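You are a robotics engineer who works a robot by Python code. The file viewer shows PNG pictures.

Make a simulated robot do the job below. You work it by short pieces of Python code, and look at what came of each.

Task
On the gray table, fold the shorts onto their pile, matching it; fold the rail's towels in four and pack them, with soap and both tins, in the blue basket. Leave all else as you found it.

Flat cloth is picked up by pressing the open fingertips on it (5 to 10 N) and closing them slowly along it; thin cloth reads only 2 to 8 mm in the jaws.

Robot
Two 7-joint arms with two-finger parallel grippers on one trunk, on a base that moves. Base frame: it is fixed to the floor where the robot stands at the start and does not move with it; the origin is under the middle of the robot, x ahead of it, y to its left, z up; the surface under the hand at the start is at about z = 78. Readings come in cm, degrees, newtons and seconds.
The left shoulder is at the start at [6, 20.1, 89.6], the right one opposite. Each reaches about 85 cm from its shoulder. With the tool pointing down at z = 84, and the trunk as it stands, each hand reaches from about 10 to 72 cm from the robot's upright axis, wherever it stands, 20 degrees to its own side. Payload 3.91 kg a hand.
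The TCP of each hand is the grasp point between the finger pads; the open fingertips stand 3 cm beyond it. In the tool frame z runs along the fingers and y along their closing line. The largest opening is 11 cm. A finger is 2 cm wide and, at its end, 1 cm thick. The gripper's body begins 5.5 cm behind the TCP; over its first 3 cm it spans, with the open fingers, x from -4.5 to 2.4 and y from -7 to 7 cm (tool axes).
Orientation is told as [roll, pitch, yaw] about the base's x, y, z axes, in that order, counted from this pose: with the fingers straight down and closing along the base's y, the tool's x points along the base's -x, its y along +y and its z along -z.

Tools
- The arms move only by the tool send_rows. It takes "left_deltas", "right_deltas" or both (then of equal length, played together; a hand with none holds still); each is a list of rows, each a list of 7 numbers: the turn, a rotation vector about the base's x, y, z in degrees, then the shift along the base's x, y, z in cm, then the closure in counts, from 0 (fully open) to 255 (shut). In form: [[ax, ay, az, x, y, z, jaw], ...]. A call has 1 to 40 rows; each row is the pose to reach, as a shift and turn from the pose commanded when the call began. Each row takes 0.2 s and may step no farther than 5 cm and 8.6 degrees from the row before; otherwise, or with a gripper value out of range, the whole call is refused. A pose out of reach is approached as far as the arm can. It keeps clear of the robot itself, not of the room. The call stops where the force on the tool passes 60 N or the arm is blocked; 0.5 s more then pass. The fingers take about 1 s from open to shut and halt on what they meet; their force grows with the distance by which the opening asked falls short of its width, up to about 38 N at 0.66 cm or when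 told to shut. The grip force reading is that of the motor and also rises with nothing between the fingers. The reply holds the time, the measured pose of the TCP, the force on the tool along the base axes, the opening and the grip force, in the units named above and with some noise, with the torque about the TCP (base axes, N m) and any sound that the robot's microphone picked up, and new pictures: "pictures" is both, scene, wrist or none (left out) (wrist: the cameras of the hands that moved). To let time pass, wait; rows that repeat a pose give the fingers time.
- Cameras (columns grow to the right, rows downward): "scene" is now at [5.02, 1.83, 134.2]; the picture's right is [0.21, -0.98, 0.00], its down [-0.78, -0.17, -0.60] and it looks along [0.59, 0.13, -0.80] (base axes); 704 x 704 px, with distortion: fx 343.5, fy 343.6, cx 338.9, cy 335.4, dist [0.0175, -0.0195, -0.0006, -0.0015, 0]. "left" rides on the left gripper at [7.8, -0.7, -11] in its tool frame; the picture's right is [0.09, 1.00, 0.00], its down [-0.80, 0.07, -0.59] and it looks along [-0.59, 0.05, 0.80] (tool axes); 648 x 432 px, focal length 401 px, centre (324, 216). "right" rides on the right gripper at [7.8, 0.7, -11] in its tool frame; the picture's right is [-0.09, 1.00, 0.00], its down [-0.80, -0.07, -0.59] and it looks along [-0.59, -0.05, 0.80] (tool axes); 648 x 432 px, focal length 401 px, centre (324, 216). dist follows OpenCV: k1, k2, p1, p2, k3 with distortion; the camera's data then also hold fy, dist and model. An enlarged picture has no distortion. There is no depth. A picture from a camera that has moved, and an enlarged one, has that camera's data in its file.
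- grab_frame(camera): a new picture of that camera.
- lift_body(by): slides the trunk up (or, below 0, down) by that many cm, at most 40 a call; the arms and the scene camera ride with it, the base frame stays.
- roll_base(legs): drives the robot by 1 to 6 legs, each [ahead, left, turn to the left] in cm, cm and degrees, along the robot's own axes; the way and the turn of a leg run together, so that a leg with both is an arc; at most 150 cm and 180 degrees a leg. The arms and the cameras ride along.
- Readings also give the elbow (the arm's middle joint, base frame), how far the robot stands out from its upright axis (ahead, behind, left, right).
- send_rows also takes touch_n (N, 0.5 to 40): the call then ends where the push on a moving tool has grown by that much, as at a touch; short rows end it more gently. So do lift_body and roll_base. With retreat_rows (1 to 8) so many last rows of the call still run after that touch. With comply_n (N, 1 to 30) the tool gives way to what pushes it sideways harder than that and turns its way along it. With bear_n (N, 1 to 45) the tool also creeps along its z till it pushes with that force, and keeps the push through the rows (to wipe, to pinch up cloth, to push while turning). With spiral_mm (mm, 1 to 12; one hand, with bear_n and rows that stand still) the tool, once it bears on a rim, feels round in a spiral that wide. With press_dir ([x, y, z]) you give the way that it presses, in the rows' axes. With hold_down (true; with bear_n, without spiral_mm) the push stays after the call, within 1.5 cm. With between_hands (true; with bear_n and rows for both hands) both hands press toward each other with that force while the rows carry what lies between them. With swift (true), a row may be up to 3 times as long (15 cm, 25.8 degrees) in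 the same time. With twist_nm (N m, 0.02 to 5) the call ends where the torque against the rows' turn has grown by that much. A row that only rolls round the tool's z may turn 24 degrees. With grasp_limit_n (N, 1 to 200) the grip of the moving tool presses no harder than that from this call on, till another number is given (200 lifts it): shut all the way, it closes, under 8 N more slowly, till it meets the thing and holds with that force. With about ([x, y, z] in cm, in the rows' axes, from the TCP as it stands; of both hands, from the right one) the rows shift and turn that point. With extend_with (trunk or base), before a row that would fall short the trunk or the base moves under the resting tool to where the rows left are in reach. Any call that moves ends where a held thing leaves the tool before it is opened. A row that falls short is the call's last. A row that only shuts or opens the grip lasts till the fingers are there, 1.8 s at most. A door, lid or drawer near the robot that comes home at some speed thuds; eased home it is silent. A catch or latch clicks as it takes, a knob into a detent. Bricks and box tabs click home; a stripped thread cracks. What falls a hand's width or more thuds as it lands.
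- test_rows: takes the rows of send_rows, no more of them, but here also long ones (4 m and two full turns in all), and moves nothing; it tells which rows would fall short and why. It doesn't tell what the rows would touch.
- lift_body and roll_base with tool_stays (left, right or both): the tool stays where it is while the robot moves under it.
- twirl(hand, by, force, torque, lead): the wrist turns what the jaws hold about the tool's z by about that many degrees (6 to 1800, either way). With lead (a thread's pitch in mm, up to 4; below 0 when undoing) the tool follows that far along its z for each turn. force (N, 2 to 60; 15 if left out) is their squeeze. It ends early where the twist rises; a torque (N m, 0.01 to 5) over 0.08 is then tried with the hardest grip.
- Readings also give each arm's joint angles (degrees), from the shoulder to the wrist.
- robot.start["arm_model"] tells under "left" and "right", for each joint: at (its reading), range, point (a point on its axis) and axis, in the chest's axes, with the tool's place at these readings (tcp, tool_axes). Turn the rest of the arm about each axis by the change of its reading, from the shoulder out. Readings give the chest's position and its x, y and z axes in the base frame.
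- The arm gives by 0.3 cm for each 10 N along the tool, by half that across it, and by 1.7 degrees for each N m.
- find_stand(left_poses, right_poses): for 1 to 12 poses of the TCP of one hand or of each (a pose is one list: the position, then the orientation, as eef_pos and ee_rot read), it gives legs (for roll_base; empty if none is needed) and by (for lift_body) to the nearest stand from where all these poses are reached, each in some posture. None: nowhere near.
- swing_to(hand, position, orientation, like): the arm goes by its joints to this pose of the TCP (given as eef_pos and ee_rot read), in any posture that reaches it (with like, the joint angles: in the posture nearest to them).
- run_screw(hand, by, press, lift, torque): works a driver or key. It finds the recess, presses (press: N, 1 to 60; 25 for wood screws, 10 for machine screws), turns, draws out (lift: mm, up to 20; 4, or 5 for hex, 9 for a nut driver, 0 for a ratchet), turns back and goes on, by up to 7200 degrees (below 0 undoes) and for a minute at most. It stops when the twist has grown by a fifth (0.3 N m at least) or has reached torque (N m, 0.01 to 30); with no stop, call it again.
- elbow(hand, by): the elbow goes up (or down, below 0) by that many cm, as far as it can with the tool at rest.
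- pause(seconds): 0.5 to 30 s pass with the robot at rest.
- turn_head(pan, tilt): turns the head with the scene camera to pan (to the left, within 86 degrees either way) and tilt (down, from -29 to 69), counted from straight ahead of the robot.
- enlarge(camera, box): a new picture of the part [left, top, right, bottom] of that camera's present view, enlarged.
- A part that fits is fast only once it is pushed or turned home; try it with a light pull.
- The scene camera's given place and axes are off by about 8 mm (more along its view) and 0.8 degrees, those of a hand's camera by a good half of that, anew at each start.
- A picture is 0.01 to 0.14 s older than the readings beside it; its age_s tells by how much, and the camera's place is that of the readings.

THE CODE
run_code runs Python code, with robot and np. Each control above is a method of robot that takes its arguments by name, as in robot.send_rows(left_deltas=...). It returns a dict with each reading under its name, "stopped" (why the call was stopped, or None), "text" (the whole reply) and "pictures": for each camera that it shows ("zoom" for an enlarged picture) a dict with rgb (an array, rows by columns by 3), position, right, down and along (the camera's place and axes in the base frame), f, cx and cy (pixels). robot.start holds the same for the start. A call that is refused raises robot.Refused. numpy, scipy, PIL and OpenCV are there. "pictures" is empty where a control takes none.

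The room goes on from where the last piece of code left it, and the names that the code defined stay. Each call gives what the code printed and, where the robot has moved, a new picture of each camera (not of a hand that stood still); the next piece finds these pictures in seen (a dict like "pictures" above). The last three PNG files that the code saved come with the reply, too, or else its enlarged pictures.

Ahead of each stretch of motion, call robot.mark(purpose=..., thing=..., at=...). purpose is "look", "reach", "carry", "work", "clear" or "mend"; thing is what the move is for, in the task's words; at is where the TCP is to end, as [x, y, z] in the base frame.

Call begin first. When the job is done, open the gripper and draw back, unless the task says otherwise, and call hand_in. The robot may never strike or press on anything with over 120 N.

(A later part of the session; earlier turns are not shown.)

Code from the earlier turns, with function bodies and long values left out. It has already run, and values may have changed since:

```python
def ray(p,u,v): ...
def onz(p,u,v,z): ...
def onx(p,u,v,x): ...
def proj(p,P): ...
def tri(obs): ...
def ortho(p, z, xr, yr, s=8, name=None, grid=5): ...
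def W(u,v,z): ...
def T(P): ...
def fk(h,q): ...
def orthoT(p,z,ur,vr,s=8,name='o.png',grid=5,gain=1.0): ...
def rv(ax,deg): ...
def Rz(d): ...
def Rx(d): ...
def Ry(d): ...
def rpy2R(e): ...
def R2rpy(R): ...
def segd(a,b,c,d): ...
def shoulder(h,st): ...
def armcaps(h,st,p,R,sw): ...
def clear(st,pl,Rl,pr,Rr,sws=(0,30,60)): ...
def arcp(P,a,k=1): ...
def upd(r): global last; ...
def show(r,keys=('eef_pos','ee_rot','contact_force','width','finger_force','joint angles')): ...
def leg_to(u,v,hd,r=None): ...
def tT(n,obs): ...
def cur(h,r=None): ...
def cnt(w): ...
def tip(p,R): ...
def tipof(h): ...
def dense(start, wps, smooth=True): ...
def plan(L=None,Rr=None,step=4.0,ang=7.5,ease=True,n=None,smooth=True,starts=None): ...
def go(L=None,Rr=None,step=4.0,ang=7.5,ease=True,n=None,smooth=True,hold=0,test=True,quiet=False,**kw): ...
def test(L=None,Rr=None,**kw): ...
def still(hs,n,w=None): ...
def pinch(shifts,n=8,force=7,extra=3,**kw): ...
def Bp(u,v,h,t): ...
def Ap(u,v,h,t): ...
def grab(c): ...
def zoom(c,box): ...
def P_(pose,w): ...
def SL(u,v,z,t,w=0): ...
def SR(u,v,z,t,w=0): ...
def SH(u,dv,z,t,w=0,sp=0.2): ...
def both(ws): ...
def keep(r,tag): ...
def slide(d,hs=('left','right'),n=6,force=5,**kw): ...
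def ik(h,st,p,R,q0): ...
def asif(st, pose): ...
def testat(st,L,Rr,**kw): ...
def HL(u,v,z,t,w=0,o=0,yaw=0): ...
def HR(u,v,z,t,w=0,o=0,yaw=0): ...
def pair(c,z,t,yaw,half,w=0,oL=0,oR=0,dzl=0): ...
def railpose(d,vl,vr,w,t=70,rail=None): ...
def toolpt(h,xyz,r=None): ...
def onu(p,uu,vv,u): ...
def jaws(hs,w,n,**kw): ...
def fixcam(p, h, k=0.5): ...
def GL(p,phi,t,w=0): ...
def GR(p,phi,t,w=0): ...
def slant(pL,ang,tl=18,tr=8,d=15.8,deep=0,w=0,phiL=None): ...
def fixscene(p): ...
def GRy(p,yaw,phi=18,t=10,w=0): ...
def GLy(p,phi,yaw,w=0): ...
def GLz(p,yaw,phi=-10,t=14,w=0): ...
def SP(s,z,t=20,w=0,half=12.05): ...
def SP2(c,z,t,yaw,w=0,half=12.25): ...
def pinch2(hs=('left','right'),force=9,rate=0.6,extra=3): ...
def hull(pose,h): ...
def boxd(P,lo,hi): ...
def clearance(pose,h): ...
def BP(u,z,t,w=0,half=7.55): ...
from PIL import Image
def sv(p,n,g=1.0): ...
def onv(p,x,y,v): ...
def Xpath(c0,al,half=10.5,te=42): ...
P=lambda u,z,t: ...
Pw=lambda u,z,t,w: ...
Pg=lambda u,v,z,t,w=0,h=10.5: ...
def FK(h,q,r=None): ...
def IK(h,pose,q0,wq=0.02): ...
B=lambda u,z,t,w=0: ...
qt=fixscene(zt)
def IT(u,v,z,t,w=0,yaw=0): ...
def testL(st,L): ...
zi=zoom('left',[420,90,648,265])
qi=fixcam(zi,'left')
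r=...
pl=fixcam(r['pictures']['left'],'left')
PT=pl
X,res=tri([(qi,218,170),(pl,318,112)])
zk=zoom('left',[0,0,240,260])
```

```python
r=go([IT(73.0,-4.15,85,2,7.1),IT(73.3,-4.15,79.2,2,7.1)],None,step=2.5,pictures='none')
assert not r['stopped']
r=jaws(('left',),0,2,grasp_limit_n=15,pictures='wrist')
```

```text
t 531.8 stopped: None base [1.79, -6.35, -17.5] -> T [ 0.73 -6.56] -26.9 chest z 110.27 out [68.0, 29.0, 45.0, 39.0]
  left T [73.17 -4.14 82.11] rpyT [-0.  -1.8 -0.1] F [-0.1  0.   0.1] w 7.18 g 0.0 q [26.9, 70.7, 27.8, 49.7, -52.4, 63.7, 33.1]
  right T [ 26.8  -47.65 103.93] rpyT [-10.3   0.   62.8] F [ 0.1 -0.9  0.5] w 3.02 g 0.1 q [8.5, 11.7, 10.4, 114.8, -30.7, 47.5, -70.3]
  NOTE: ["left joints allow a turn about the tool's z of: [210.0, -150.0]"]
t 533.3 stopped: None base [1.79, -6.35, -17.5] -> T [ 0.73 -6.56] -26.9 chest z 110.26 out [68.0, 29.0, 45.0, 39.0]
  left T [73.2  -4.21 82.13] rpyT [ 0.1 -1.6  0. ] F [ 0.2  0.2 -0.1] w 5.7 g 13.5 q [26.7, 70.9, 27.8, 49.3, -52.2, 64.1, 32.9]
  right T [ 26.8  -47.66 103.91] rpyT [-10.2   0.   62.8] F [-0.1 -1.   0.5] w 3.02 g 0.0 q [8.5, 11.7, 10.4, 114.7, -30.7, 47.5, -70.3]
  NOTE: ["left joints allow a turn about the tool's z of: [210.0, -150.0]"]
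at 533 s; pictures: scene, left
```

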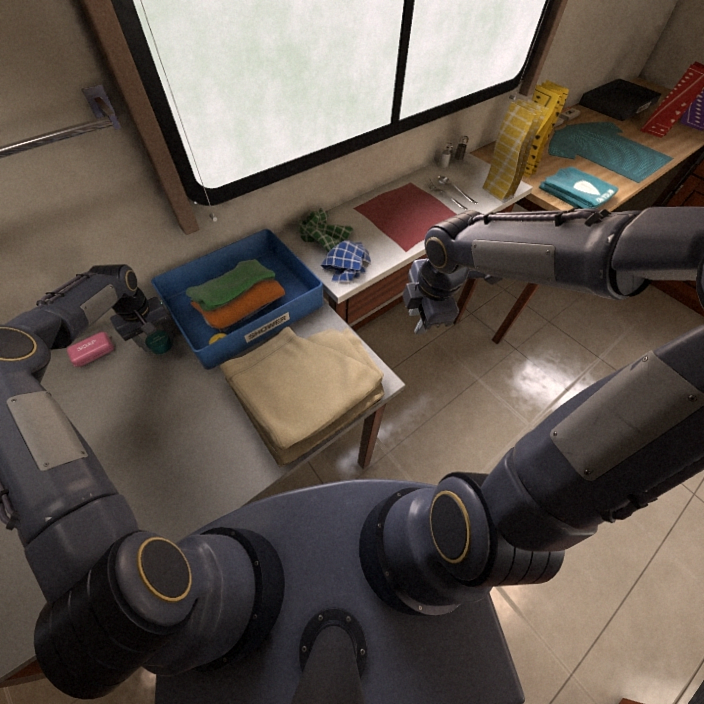

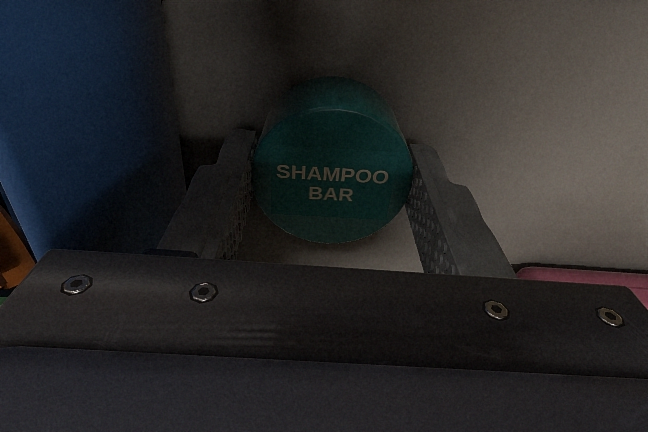

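```python
robot.mark(purpose='carry',thing='shampoo bar tin',at=list(map(float,W(61.8,-25.2,82.6))))
r=go([IT(73,-4.2,86,2,0),IT(70.5,-7,91.5,2,0),IT(63.5,-20,92,2,0),IT(61.9,-25.2,88.5,2,0),IT(61.85,-25.2,80.5,2,0)],None,step=3.2,pictures='none')
assert not r['stopped']
r=go([IT(61.85,-25.2,79.2,2,0)],None,n=4,ease=False,touch_n=3,pictures='wrist'); print(tipof('left')); keep(r,'teal down')
```

```text
t 537.4 stopped: None base [1.79, -6.35, -17.5] -> T [ 0.73 -6.56] -26.9 chest z 110.21 out [67.0, 29.0, 34.0, 39.0]
  left T [ 61.68 -25.11  83.53] rpyT [-0.2 -2.2 -0. ] F [-0.  -0.3 -0.7] w 5.7 g 13.1 q [5.1, 73.8, 25.8, 58.1, -54.0, 62.2, 60.9]
  right T [ 26.77 -47.71 103.9 ] rpyT [-10.2   0.   62.8] F [-0.1 -0.4 -0.1] w 3.02 g 0.1 q [8.5, 11.6, 10.4, 114.7, -30.7, 47.6, -70.3]
  NOTE: ["left joints allow a turn about the tool's z of: [230.0, -150.0]"]
t 538.8 stopped: stopped in row 4 (left hand): the force on the tool changed by as much as was asked; the commanded pose now lies on the row's line, as far along as the tool got base [1.79, -6.35, -17.5] -> T [ 0.73 -6.56] -26.9 chest z 110.2 out [68.0, 29.0, 34.0, 39.0]
  left T [ 61.73 -25.21  82.64] rpyT [-0.2 -2.2 -0. ] F [ 0.2 -0.3  0.1] w 5.7 g 13.5 q [5.0, 74.9, 25.3, 57.3, -54.0, 61.5, 60.7]
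  right T [ 26.77 -47.72 103.89] rpyT [-10.2   0.   62.8] F [-0.2 -0.8  0. ] w 3.02 g 0.2 q [8.5, 11.6, 10.4, 114.7, -30.7, 47.6, -70.3]
  NOTE: ["left joints allow a turn about the tool's z of: [230.0, -150.0]", "stopped in row 4 (left hand): the force on the tool changed by as much as was asked; the commanded pose now lies on the row's line, as far along as the tool got"]
[ 61.85 -25.22  79.64]
at 539 s; pictures: scene, left
```

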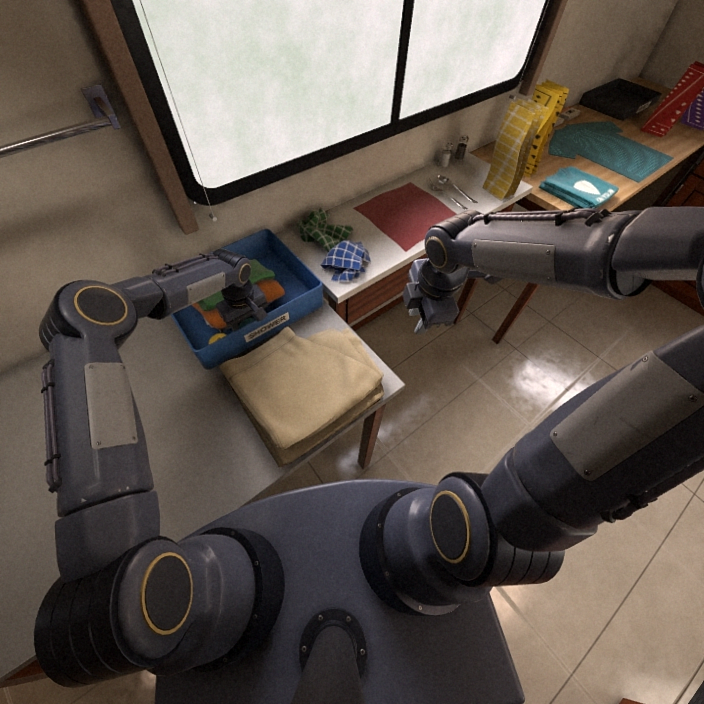

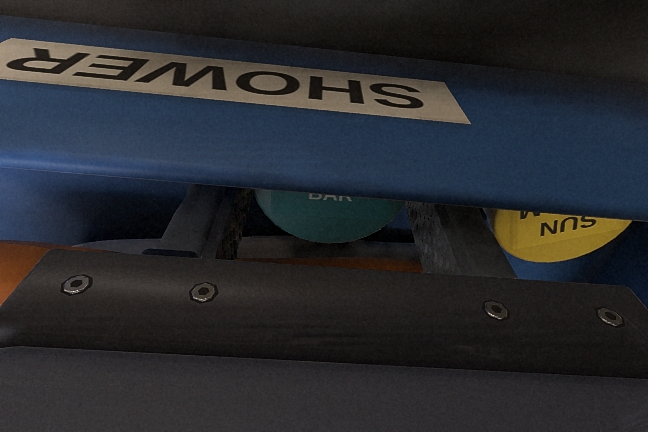

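```python
robot.mark(purpose='clear',thing='shampoo bar tin',at=list(map(float,W(61.8,-25.2,93))))
r=jaws(('left',),6.8,2,pictures='none')
robot.mark(purpose='reach',thing='soap',at=list(map(float,W(81.2,10.7,82))))
r=go([IT(61.8,-25.2,85,2,6.8),IT(62.2,-23.5,91,3,7),IT(68,-8,93,6,9.5),IT(78.5,10.7,88.5,10,11)],None,step=4,pictures='wrist'); keep(r,'soap pre')
zs2=zoom('left',[200,20,470,200]); sv(zs2,'/tmp/zs2.png',1.7)
```

```text
t 539.8 stopped: None base [1.79, -6.35, -17.5] -> T [ 0.73 -6.56] -26.9 chest z 110.21 out [68.0, 29.0, 34.0, 39.0]
  left T [ 61.72 -25.22  82.66] rpyT [-0.1 -2.1 -0. ] F [ 0.2 -0.1  0.3] w 6.8 g 0.0 q [5.0, 74.9, 25.3, 57.3, -54.0, 61.6, 60.7]
  right T [ 26.77 -47.71 103.9 ] rpyT [-10.2   0.   62.8] F [-0.  -0.7  0.2] w 3.02 g 0.0 q [8.5, 11.6, 10.4, 114.7, -30.7, 47.6, -70.3]
  NOTE: ["left joints allow a turn about the tool's z of: [230.0, -150.0]"]
t 543.9 stopped: None base [1.79, -6.35, -17.5] -> T [ 0.73 -6.56] -26.9 chest z 110.22 out [65.0, 29.0, 57.0, 39.0]
  left T [77.94 10.7  91.37] rpyT [ 0.1 -9.8  0.2] F [-0.5 -0.3  0.1] w 11.0 g 0.1 q [38.4, 57.9, 28.9, 49.4, -48.1, 63.1, 17.2]
  right T [ 26.81 -47.63 103.92] rpyT [-10.2   0.   62.8] F [-0.3 -0.5  0.2] w 3.02 g 0.0 q [8.5, 11.7, 10.4, 114.7, -30.7, 47.6, -70.3]
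  NOTE: ["left joints allow a turn about the tool's z of: [190.0, -180.0]"]
at 544 s; pictures: scene, left, zs2.png
```

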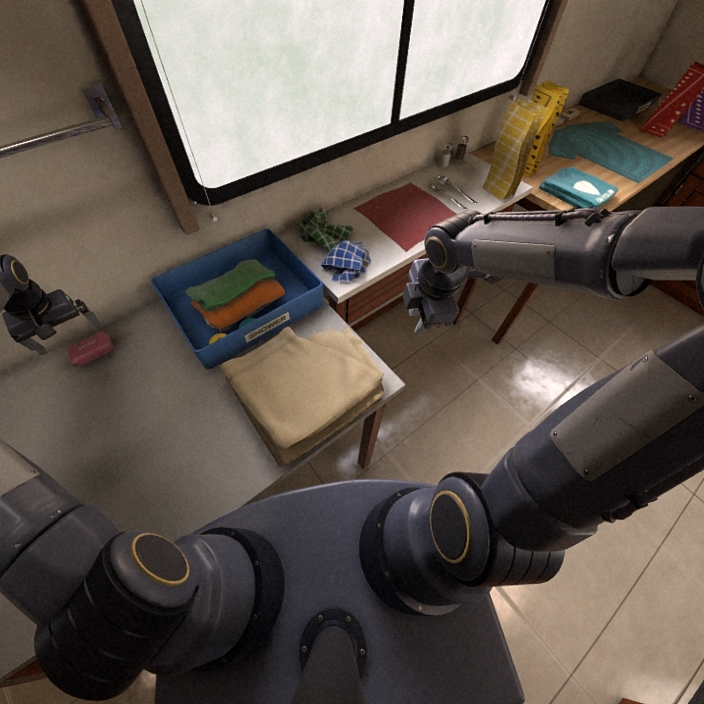

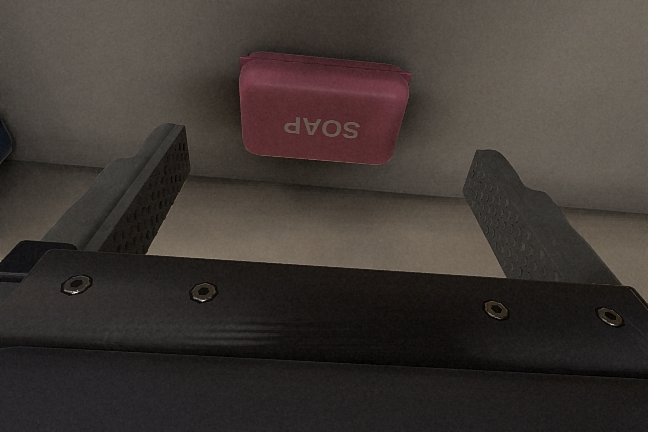

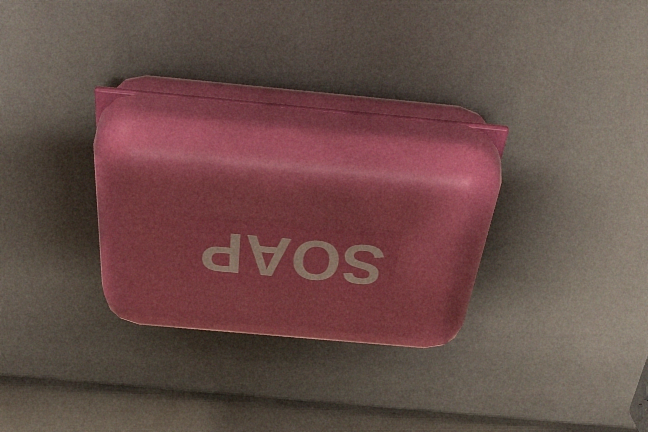

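```python
q2=fixcam(zs2,'left')
X,res=tri([(qi,418,279),(q2,95,88)]);print('near-right flange',T(X).round(2),np.round(res,2)); zf=T(X)[2]
X,res=tri([(qi,514,371),(q2,293,260)]);print('label',T(X).round(2),np.round(res,2))
X,res=tri([(PT,578,201),(q2,508,128)]);print('near-left flange',T(X).round(2),np.round(res,2))
for z in (zf,79.6): print(round(z,2),T(onz(q2,95,88,z)).round(2),T(onz(q2,508,128,z)).round(2),'far right',T(onz(qi,347,372,z)).round(2))
print('wall foot',T(onz(q2,5,378,77.95)).round(1),T(onz(q2,600,428,77.95)).round(1))
```

```text
near-right flange [78.86  5.68 79.92] [0.17 0.17]
label [81.85 10.45 81.65] [0.19 0.19]
near-left flange [78.93 15.24 79.82] [0.11 0.11]
79.92 [78.68  5.77 79.92] [78.76 15.24 79.92] far right [85.05  5.74 79.92]
79.6 [78.84  5.71 79.6 ] [78.92 15.32 79.6 ] far right [85.47  6.03 79.6 ]
wall foot [89.5  1.8 78. ] [89.8 21.3 78. ]
at 544 s; pictures: none, as the robot has not moved
```

```python
r=go([IT(81.2,10.5,84.5,10,11),IT(82.1,10.5,79.2,10,11)],None,step=2.0,pictures='none')
assert not r['stopped']
r=jaws(('left',),0,2,grasp_limit_n=18,pictures='wrist'); keep(r,'soap gripped')
```

```text
t 545.8 stopped: None base [1.79, -6.35, -17.5] -> T [ 0.73 -6.56] -26.9 chest z 110.22 out [69.0, 29.0, 58.0, 39.0]
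  left T [81.64 10.41 82.18] rpyT [ 0.1 -9.8  0.2] F [-0.3 -0.   0.4] w 11.0 g 0.0 q [35.1, 75.6, 27.0, 27.1, -47.6, 63.2, 9.3]
  right T [ 26.8  -47.63 103.92] rpyT [-10.2   0.   62.8] F [ 0.  -0.3  0.1] w 3.02 g 0.1 q [8.5, 11.7, 10.4, 114.7, -30.7, 47.6, -70.3]
  NOTE: ["left joints allow a turn about the tool's z of: [180.0, -170.0]"]
t 547.7 stopped: None base [1.79, -6.35, -17.5] -> T [ 0.73 -6.56] -26.9 chest z 110.22 out [68.0, 29.0, 58.0, 39.0]
  left T [81.66 10.45 82.19] rpyT [  0.2 -10.   -0.3] F [-0.2  0.   1. ] w 9.46 g 18.8 q [35.1, 75.5, 26.9, 27.3, -47.6, 62.9, 9.0]
  right T [ 26.81 -47.63 103.92] rpyT [-10.2   0.   62.8] F [-0.1 -0.5  0.3] w 3.02 g 0.1 q [8.5, 11.7, 10.4, 114.7, -30.7, 47.6, -70.3]
  NOTE: ["left joints allow a turn about the tool's z of: [180.0, -170.0]"]
at 548 s; pictures: scene, left
```

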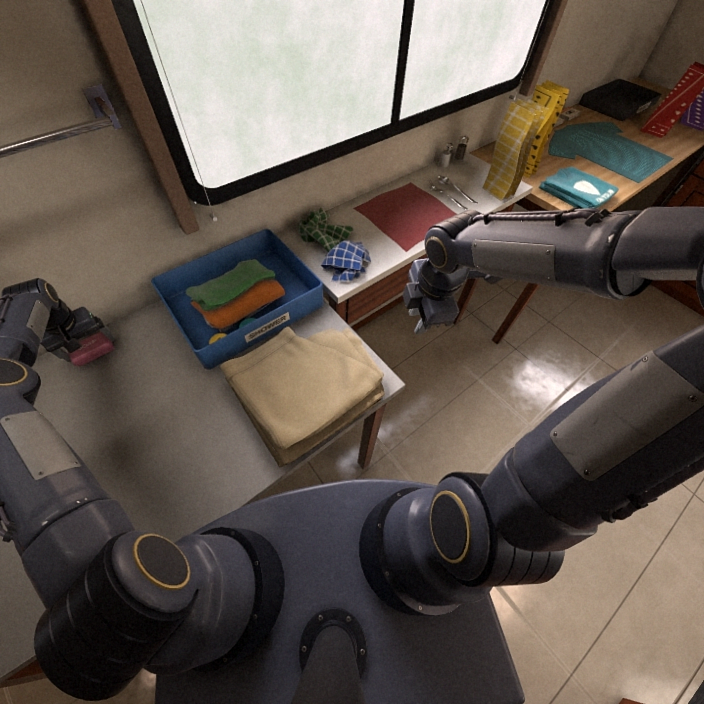

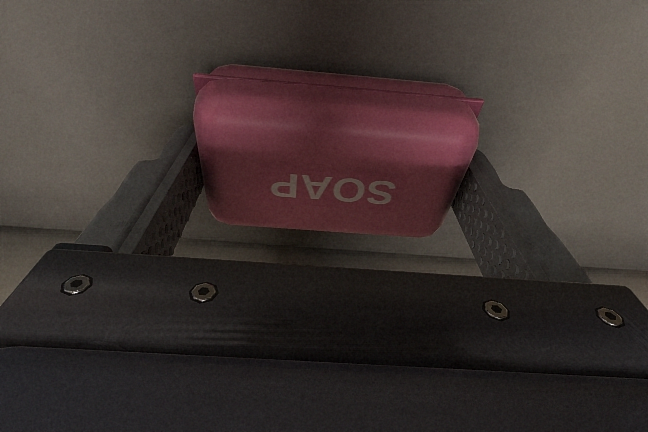

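```python
robot.mark(purpose='carry',thing='soap',at=list(map(float,W(61.8,-36.2,82.6))))
r=go([IT(80.5,10,86,10,0),IT(73,1,92.5,10,0),IT(64,-28,93,10,0),IT(62.35,-36.2,89.5,10,0)],None,step=4,pictures='none')
assert not r['stopped'] and r['left_width']>9.2
r=go([IT(62.3,-36.2,80.6,10,0)],None,step=2,pictures='none')
assert not r['stopped']
r=go([IT(62.3,-36.2,79.2,10,0)],None,n=4,ease=False,touch_n=3,pictures='wrist'); print(tipof('left')); keep(r,'soap down')
```

```text
t 552.3 stopped: None base [1.79, -6.35, -17.5] -> T [ 0.73 -6.56] -26.9 chest z 110.19 out [72.0, 29.0, 29.0, 39.0]
  left T [ 61.81 -36.1   92.42] rpyT [ -0.1 -10.3   0.2] F [-0.4  0.1 -0.9] w 9.46 g 18.9 q [-11.8, 78.4, 24.6, 36.3, -53.3, 73.4, 61.7]
  right T [ 26.75 -47.75 103.89] rpyT [-10.2   0.   62.8] F [ 0.1 -1.1  0.2] w 3.02 g 0.1 q [8.5, 11.6, 10.5, 114.7, -30.7, 47.6, -70.3]
  NOTE: ["left joints allow a turn about the tool's z of: [230.0, -110.0]"]
t 553.9 stopped: None base [1.79, -6.35, -17.5] -> T [ 0.73 -6.56] -26.9 chest z 110.22 out [72.0, 29.0, 29.0, 39.0]
  left T [ 61.78 -36.22  83.55] rpyT [  0.1 -10.1   0.2] F [-0.4 -0.3 -1.1] w 9.46 g 18.1 q [-9.5, 87.3, 24.5, 33.8, -56.6, 66.9, 62.7]
  right T [ 26.75 -47.75 103.89] rpyT [-10.2   0.   62.8] F [ 0.1 -0.9  0. ] w 3.02 g 0.2 q [8.5, 11.6, 10.4, 114.8, -30.7, 47.6, -70.3]
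  NOTE: ["left joints allow a turn about the tool's z of: [230.0, -110.0]"]
t 555.3 stopped: stopped in row 4 (left hand): the force on the tool changed by as much as was asked; the commanded pose now lies on the row's line, as far along as the tool got base [1.79, -6.35, -17.5] -> T [ 0.73 -6.56] -26.9 chest z 110.22 out [72.0, 29.0, 29.0, 39.0]
  left T [ 61.77 -36.3   82.69] rpyT [ 0.1 -9.9 -0.1] F [-0.4 -0.6  0.1] w 9.44 g 17.7 q [-9.5, 88.5, 24.4, 32.7, -56.5, 66.5, 62.1]
  right T [ 26.76 -47.75 103.88] rpyT [-10.2   0.   62.8] F [ 0.1 -0.9  0.2] w 3.02 g 0.0 q [8.5, 11.6, 10.4, 114.7, -30.7, 47.6, -70.3]
  NOTE: ["left joints allow a turn about the tool's z of: [230.0, -110.0]", "stopped in row 4 (left hand): the force on the tool changed by as much as was asked; the commanded pose now lies on the row's line, as far along as the tool got"]
[ 62.29 -36.29  79.73]
at 555 s; pictures: scene, left
```

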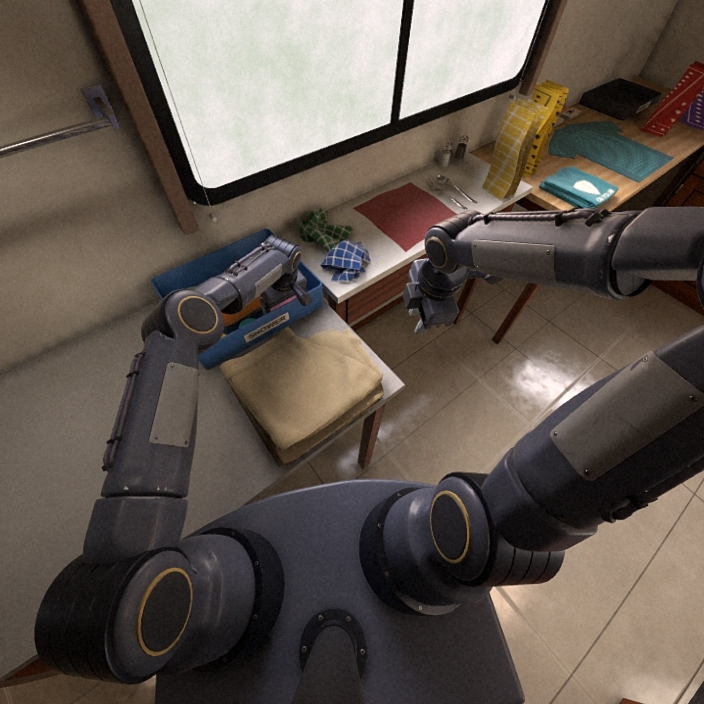

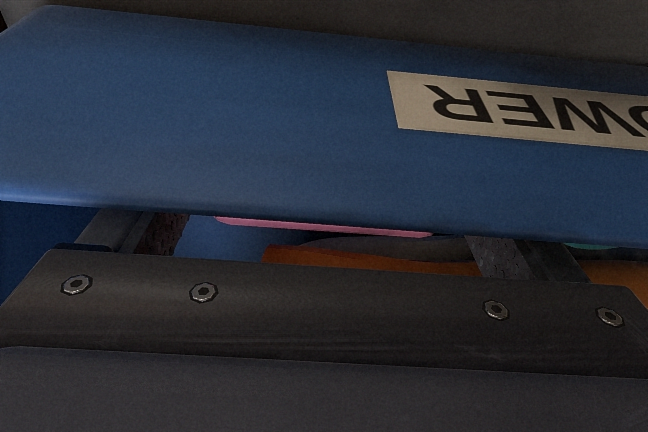

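```python
robot.mark(purpose='clear',thing='soap',at=list(map(float,W(58,-27,107))))
r=jaws(('left',),10.7,2,pictures='none')
r=go([IT(62.1,-36.3,85,9,10.7),IT(61.8,-35.5,92,5,10.7),IT(60,-27,104,0,11)],None,step=3.5,pictures='wrist'); keep(r,'packed')
sv(r['pictures']['left'],'/tmp/pk.png',1.9)
```

```text
t 556.2 stopped: None base [1.79, -6.35, -17.5] -> T [ 0.73 -6.56] -26.9 chest z 110.22 out [72.0, 29.0, 29.0, 39.0]
  left T [ 61.75 -36.2   82.7 ] rpyT [ 0.2 -9.9 -0.1] F [-0.4 -0.4  0.5] w 10.66 g 0.0 q [-9.4, 88.3, 24.3, 33.0, -56.5, 66.5, 62.2]
  right T [ 26.75 -47.75 103.89] rpyT [-10.2   0.   62.8] F [ 0.1 -0.9  0.3] w 3.02 g 0.1 q [8.5, 11.6, 10.4, 114.7, -30.7, 47.6, -70.3]
  NOTE: ["left joints allow a turn about the tool's z of: [230.0, -110.0]"]
t 558.8 stopped: None base [1.79, -6.35, -17.5] -> T [ 0.73 -6.56] -26.9 chest z 110.18 out [67.0, 29.0, 32.0, 39.0]
  left T [ 60.   -27.01 107.04] rpyT [-0.3 -0.1 -0.1] F [ 0.1 -0.5  0.2] w 10.94 g 0.0 q [-4.5, 58.0, 32.1, 47.6, -44.8, 89.4, 56.4]
  right T [ 26.77 -47.73 103.89] rpyT [-10.2   0.   62.8] F [-0.  -0.8  0.1] w 3.02 g 0.0 q [8.5, 11.6, 10.5, 114.6, -30.7, 47.7, -70.3]
  NOTE: ["left joints allow a turn about the tool's z of: [230.0, -120.0]"]
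at 559 s; pictures: scene, left, pk.png
```

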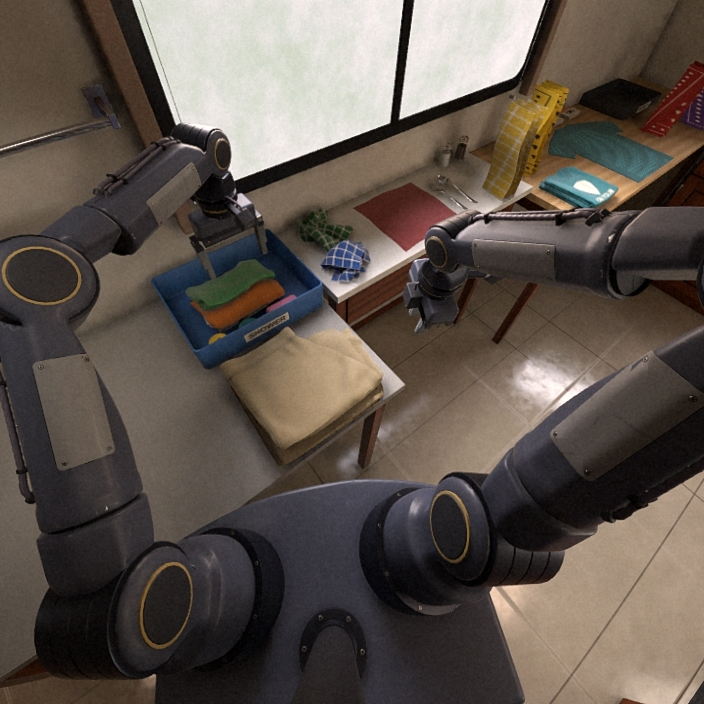

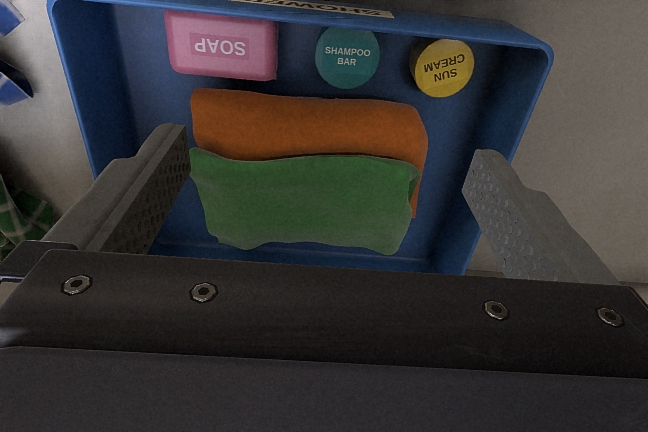

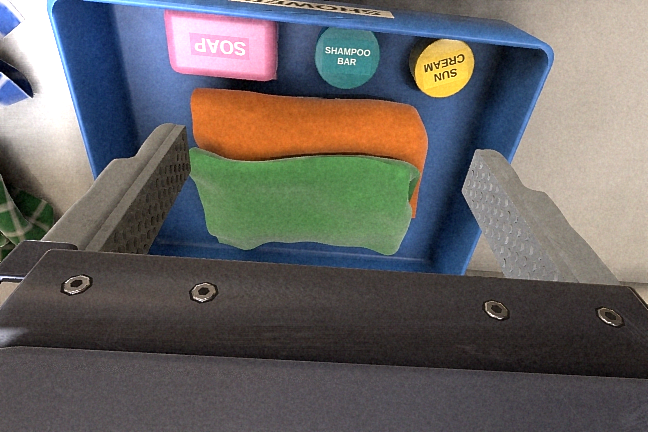

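```python
robot.mark(purpose='clear',thing='blue basket',at=list(map(float,W(48,5,106))))
cr=cur('right')
r=go([IT(48,5,103,0,11,-15)],[(cr[0],cr[1],11)],pictures='both'); keep(r,'final')
zp=zoom('scene',[205,310,400,480]); sv(zp,'/tmp/zp.png',1.4)
zb=zoom('scene',[145,220,335,375]); sv(zb,'/tmp/zb.png',1.5)
st=robot.start['pictures']['scene']
a=orthoT(fixscene(st),78,(15,95),(-110,60),s=6,name='/tmp/a.png',gain=1.3)
b=orthoT(fixscene(r['pictures']['scene']),78,(15,95),(-110,60),s=6,name='/tmp/b.png',gain=1.3)
A=Image.open('/tmp/a.png').convert('RGB');Bm=Image.open('/tmp/b.png').convert('RGB')
Image.fromarray(np.vstack([np.array(A),np.array(Bm)])).save('/tmp/cmp.png')
sv(zp,'/tmp/zp.png',1.4); sv(zb,'/tmp/zb.png',1.5)
```

```text
t 562.2 stopped: None base [1.79, -6.35, -17.5] -> T [ 0.73 -6.56] -26.9 chest z 110.2 out [49.0, 29.0, 41.0, 39.0]
  left T [ 47.98   4.99 105.92] rpyT [  0.    0.3 -15. ] F [ 0.1 -0.4 -0.1] w 10.94 g 0.1 q [45.8, 7.6, 39.2, 111.3, -27.8, 63.3, 17.8]
  right T [ 26.77 -47.68 103.89] rpyT [-10.2  -0.1  62.9] F [ 0.  -1.1  0.1] w 10.98 g 0.0 q [8.7, 11.8, 10.4, 114.5, -30.5, 47.6, -70.7]
  NOTE: ["left joints allow a turn about the tool's z of: [230.0, -150.0]", "right joints allow a turn about the tool's z of: [250.0, -110.0]"]
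at 562 s; pictures: scene, right, left, cmp.png, zp.png, zb.png
```

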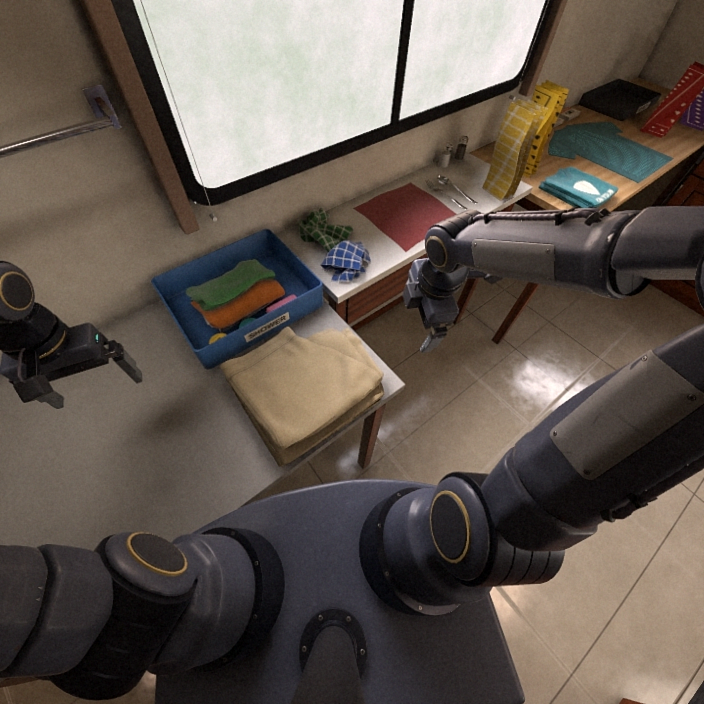

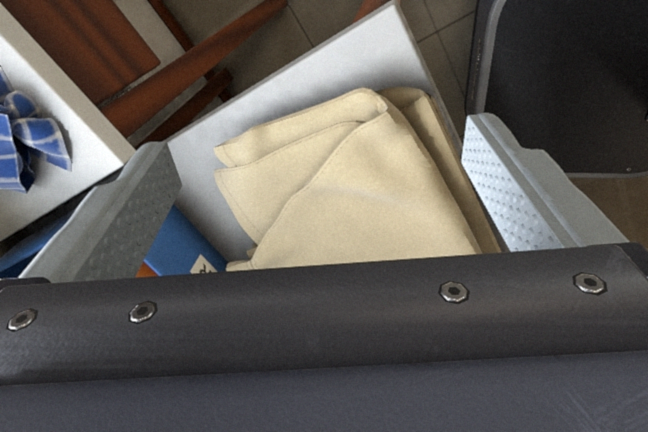

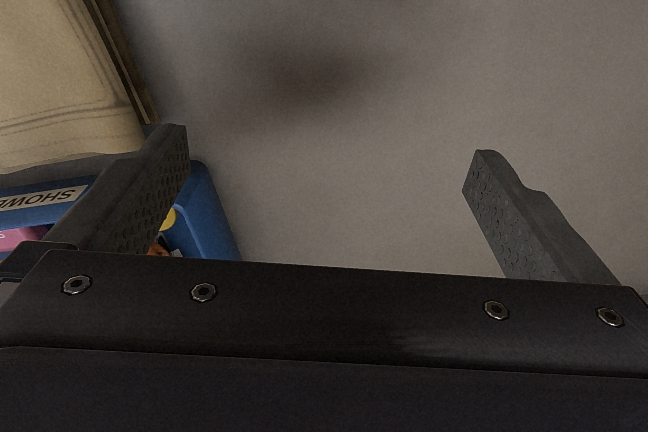

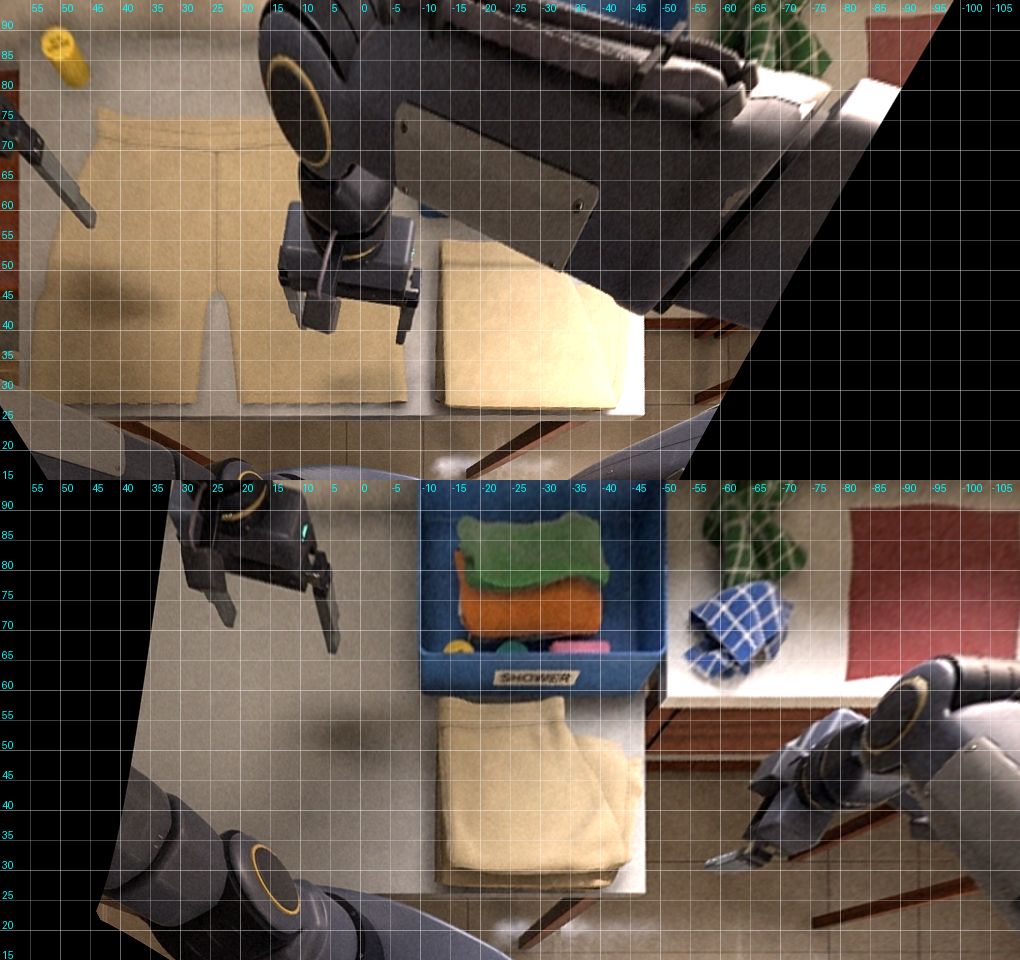

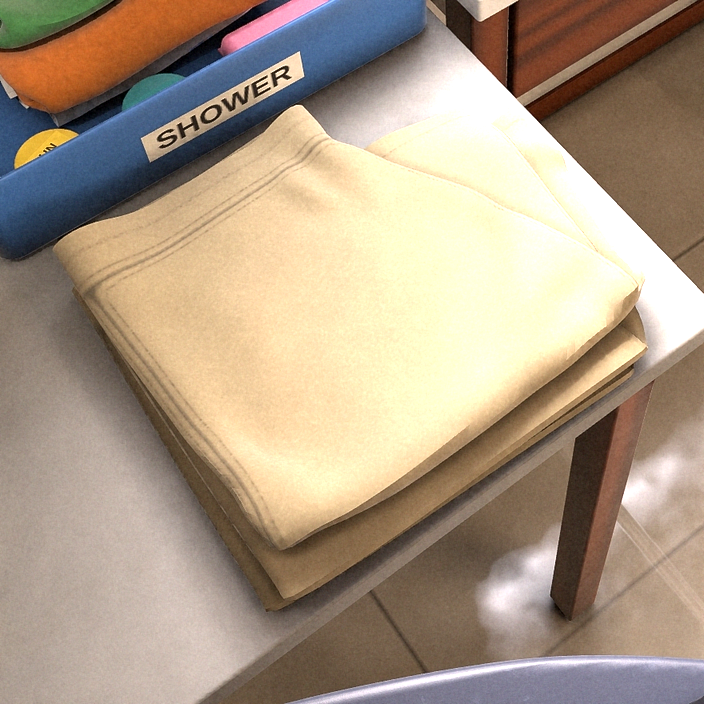

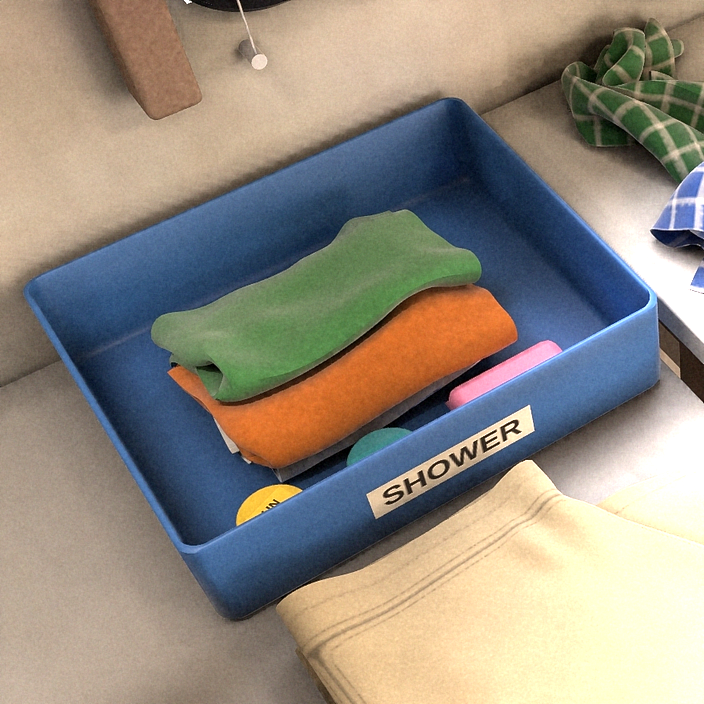

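Request:
hand_in()

```text
Handed in.
```

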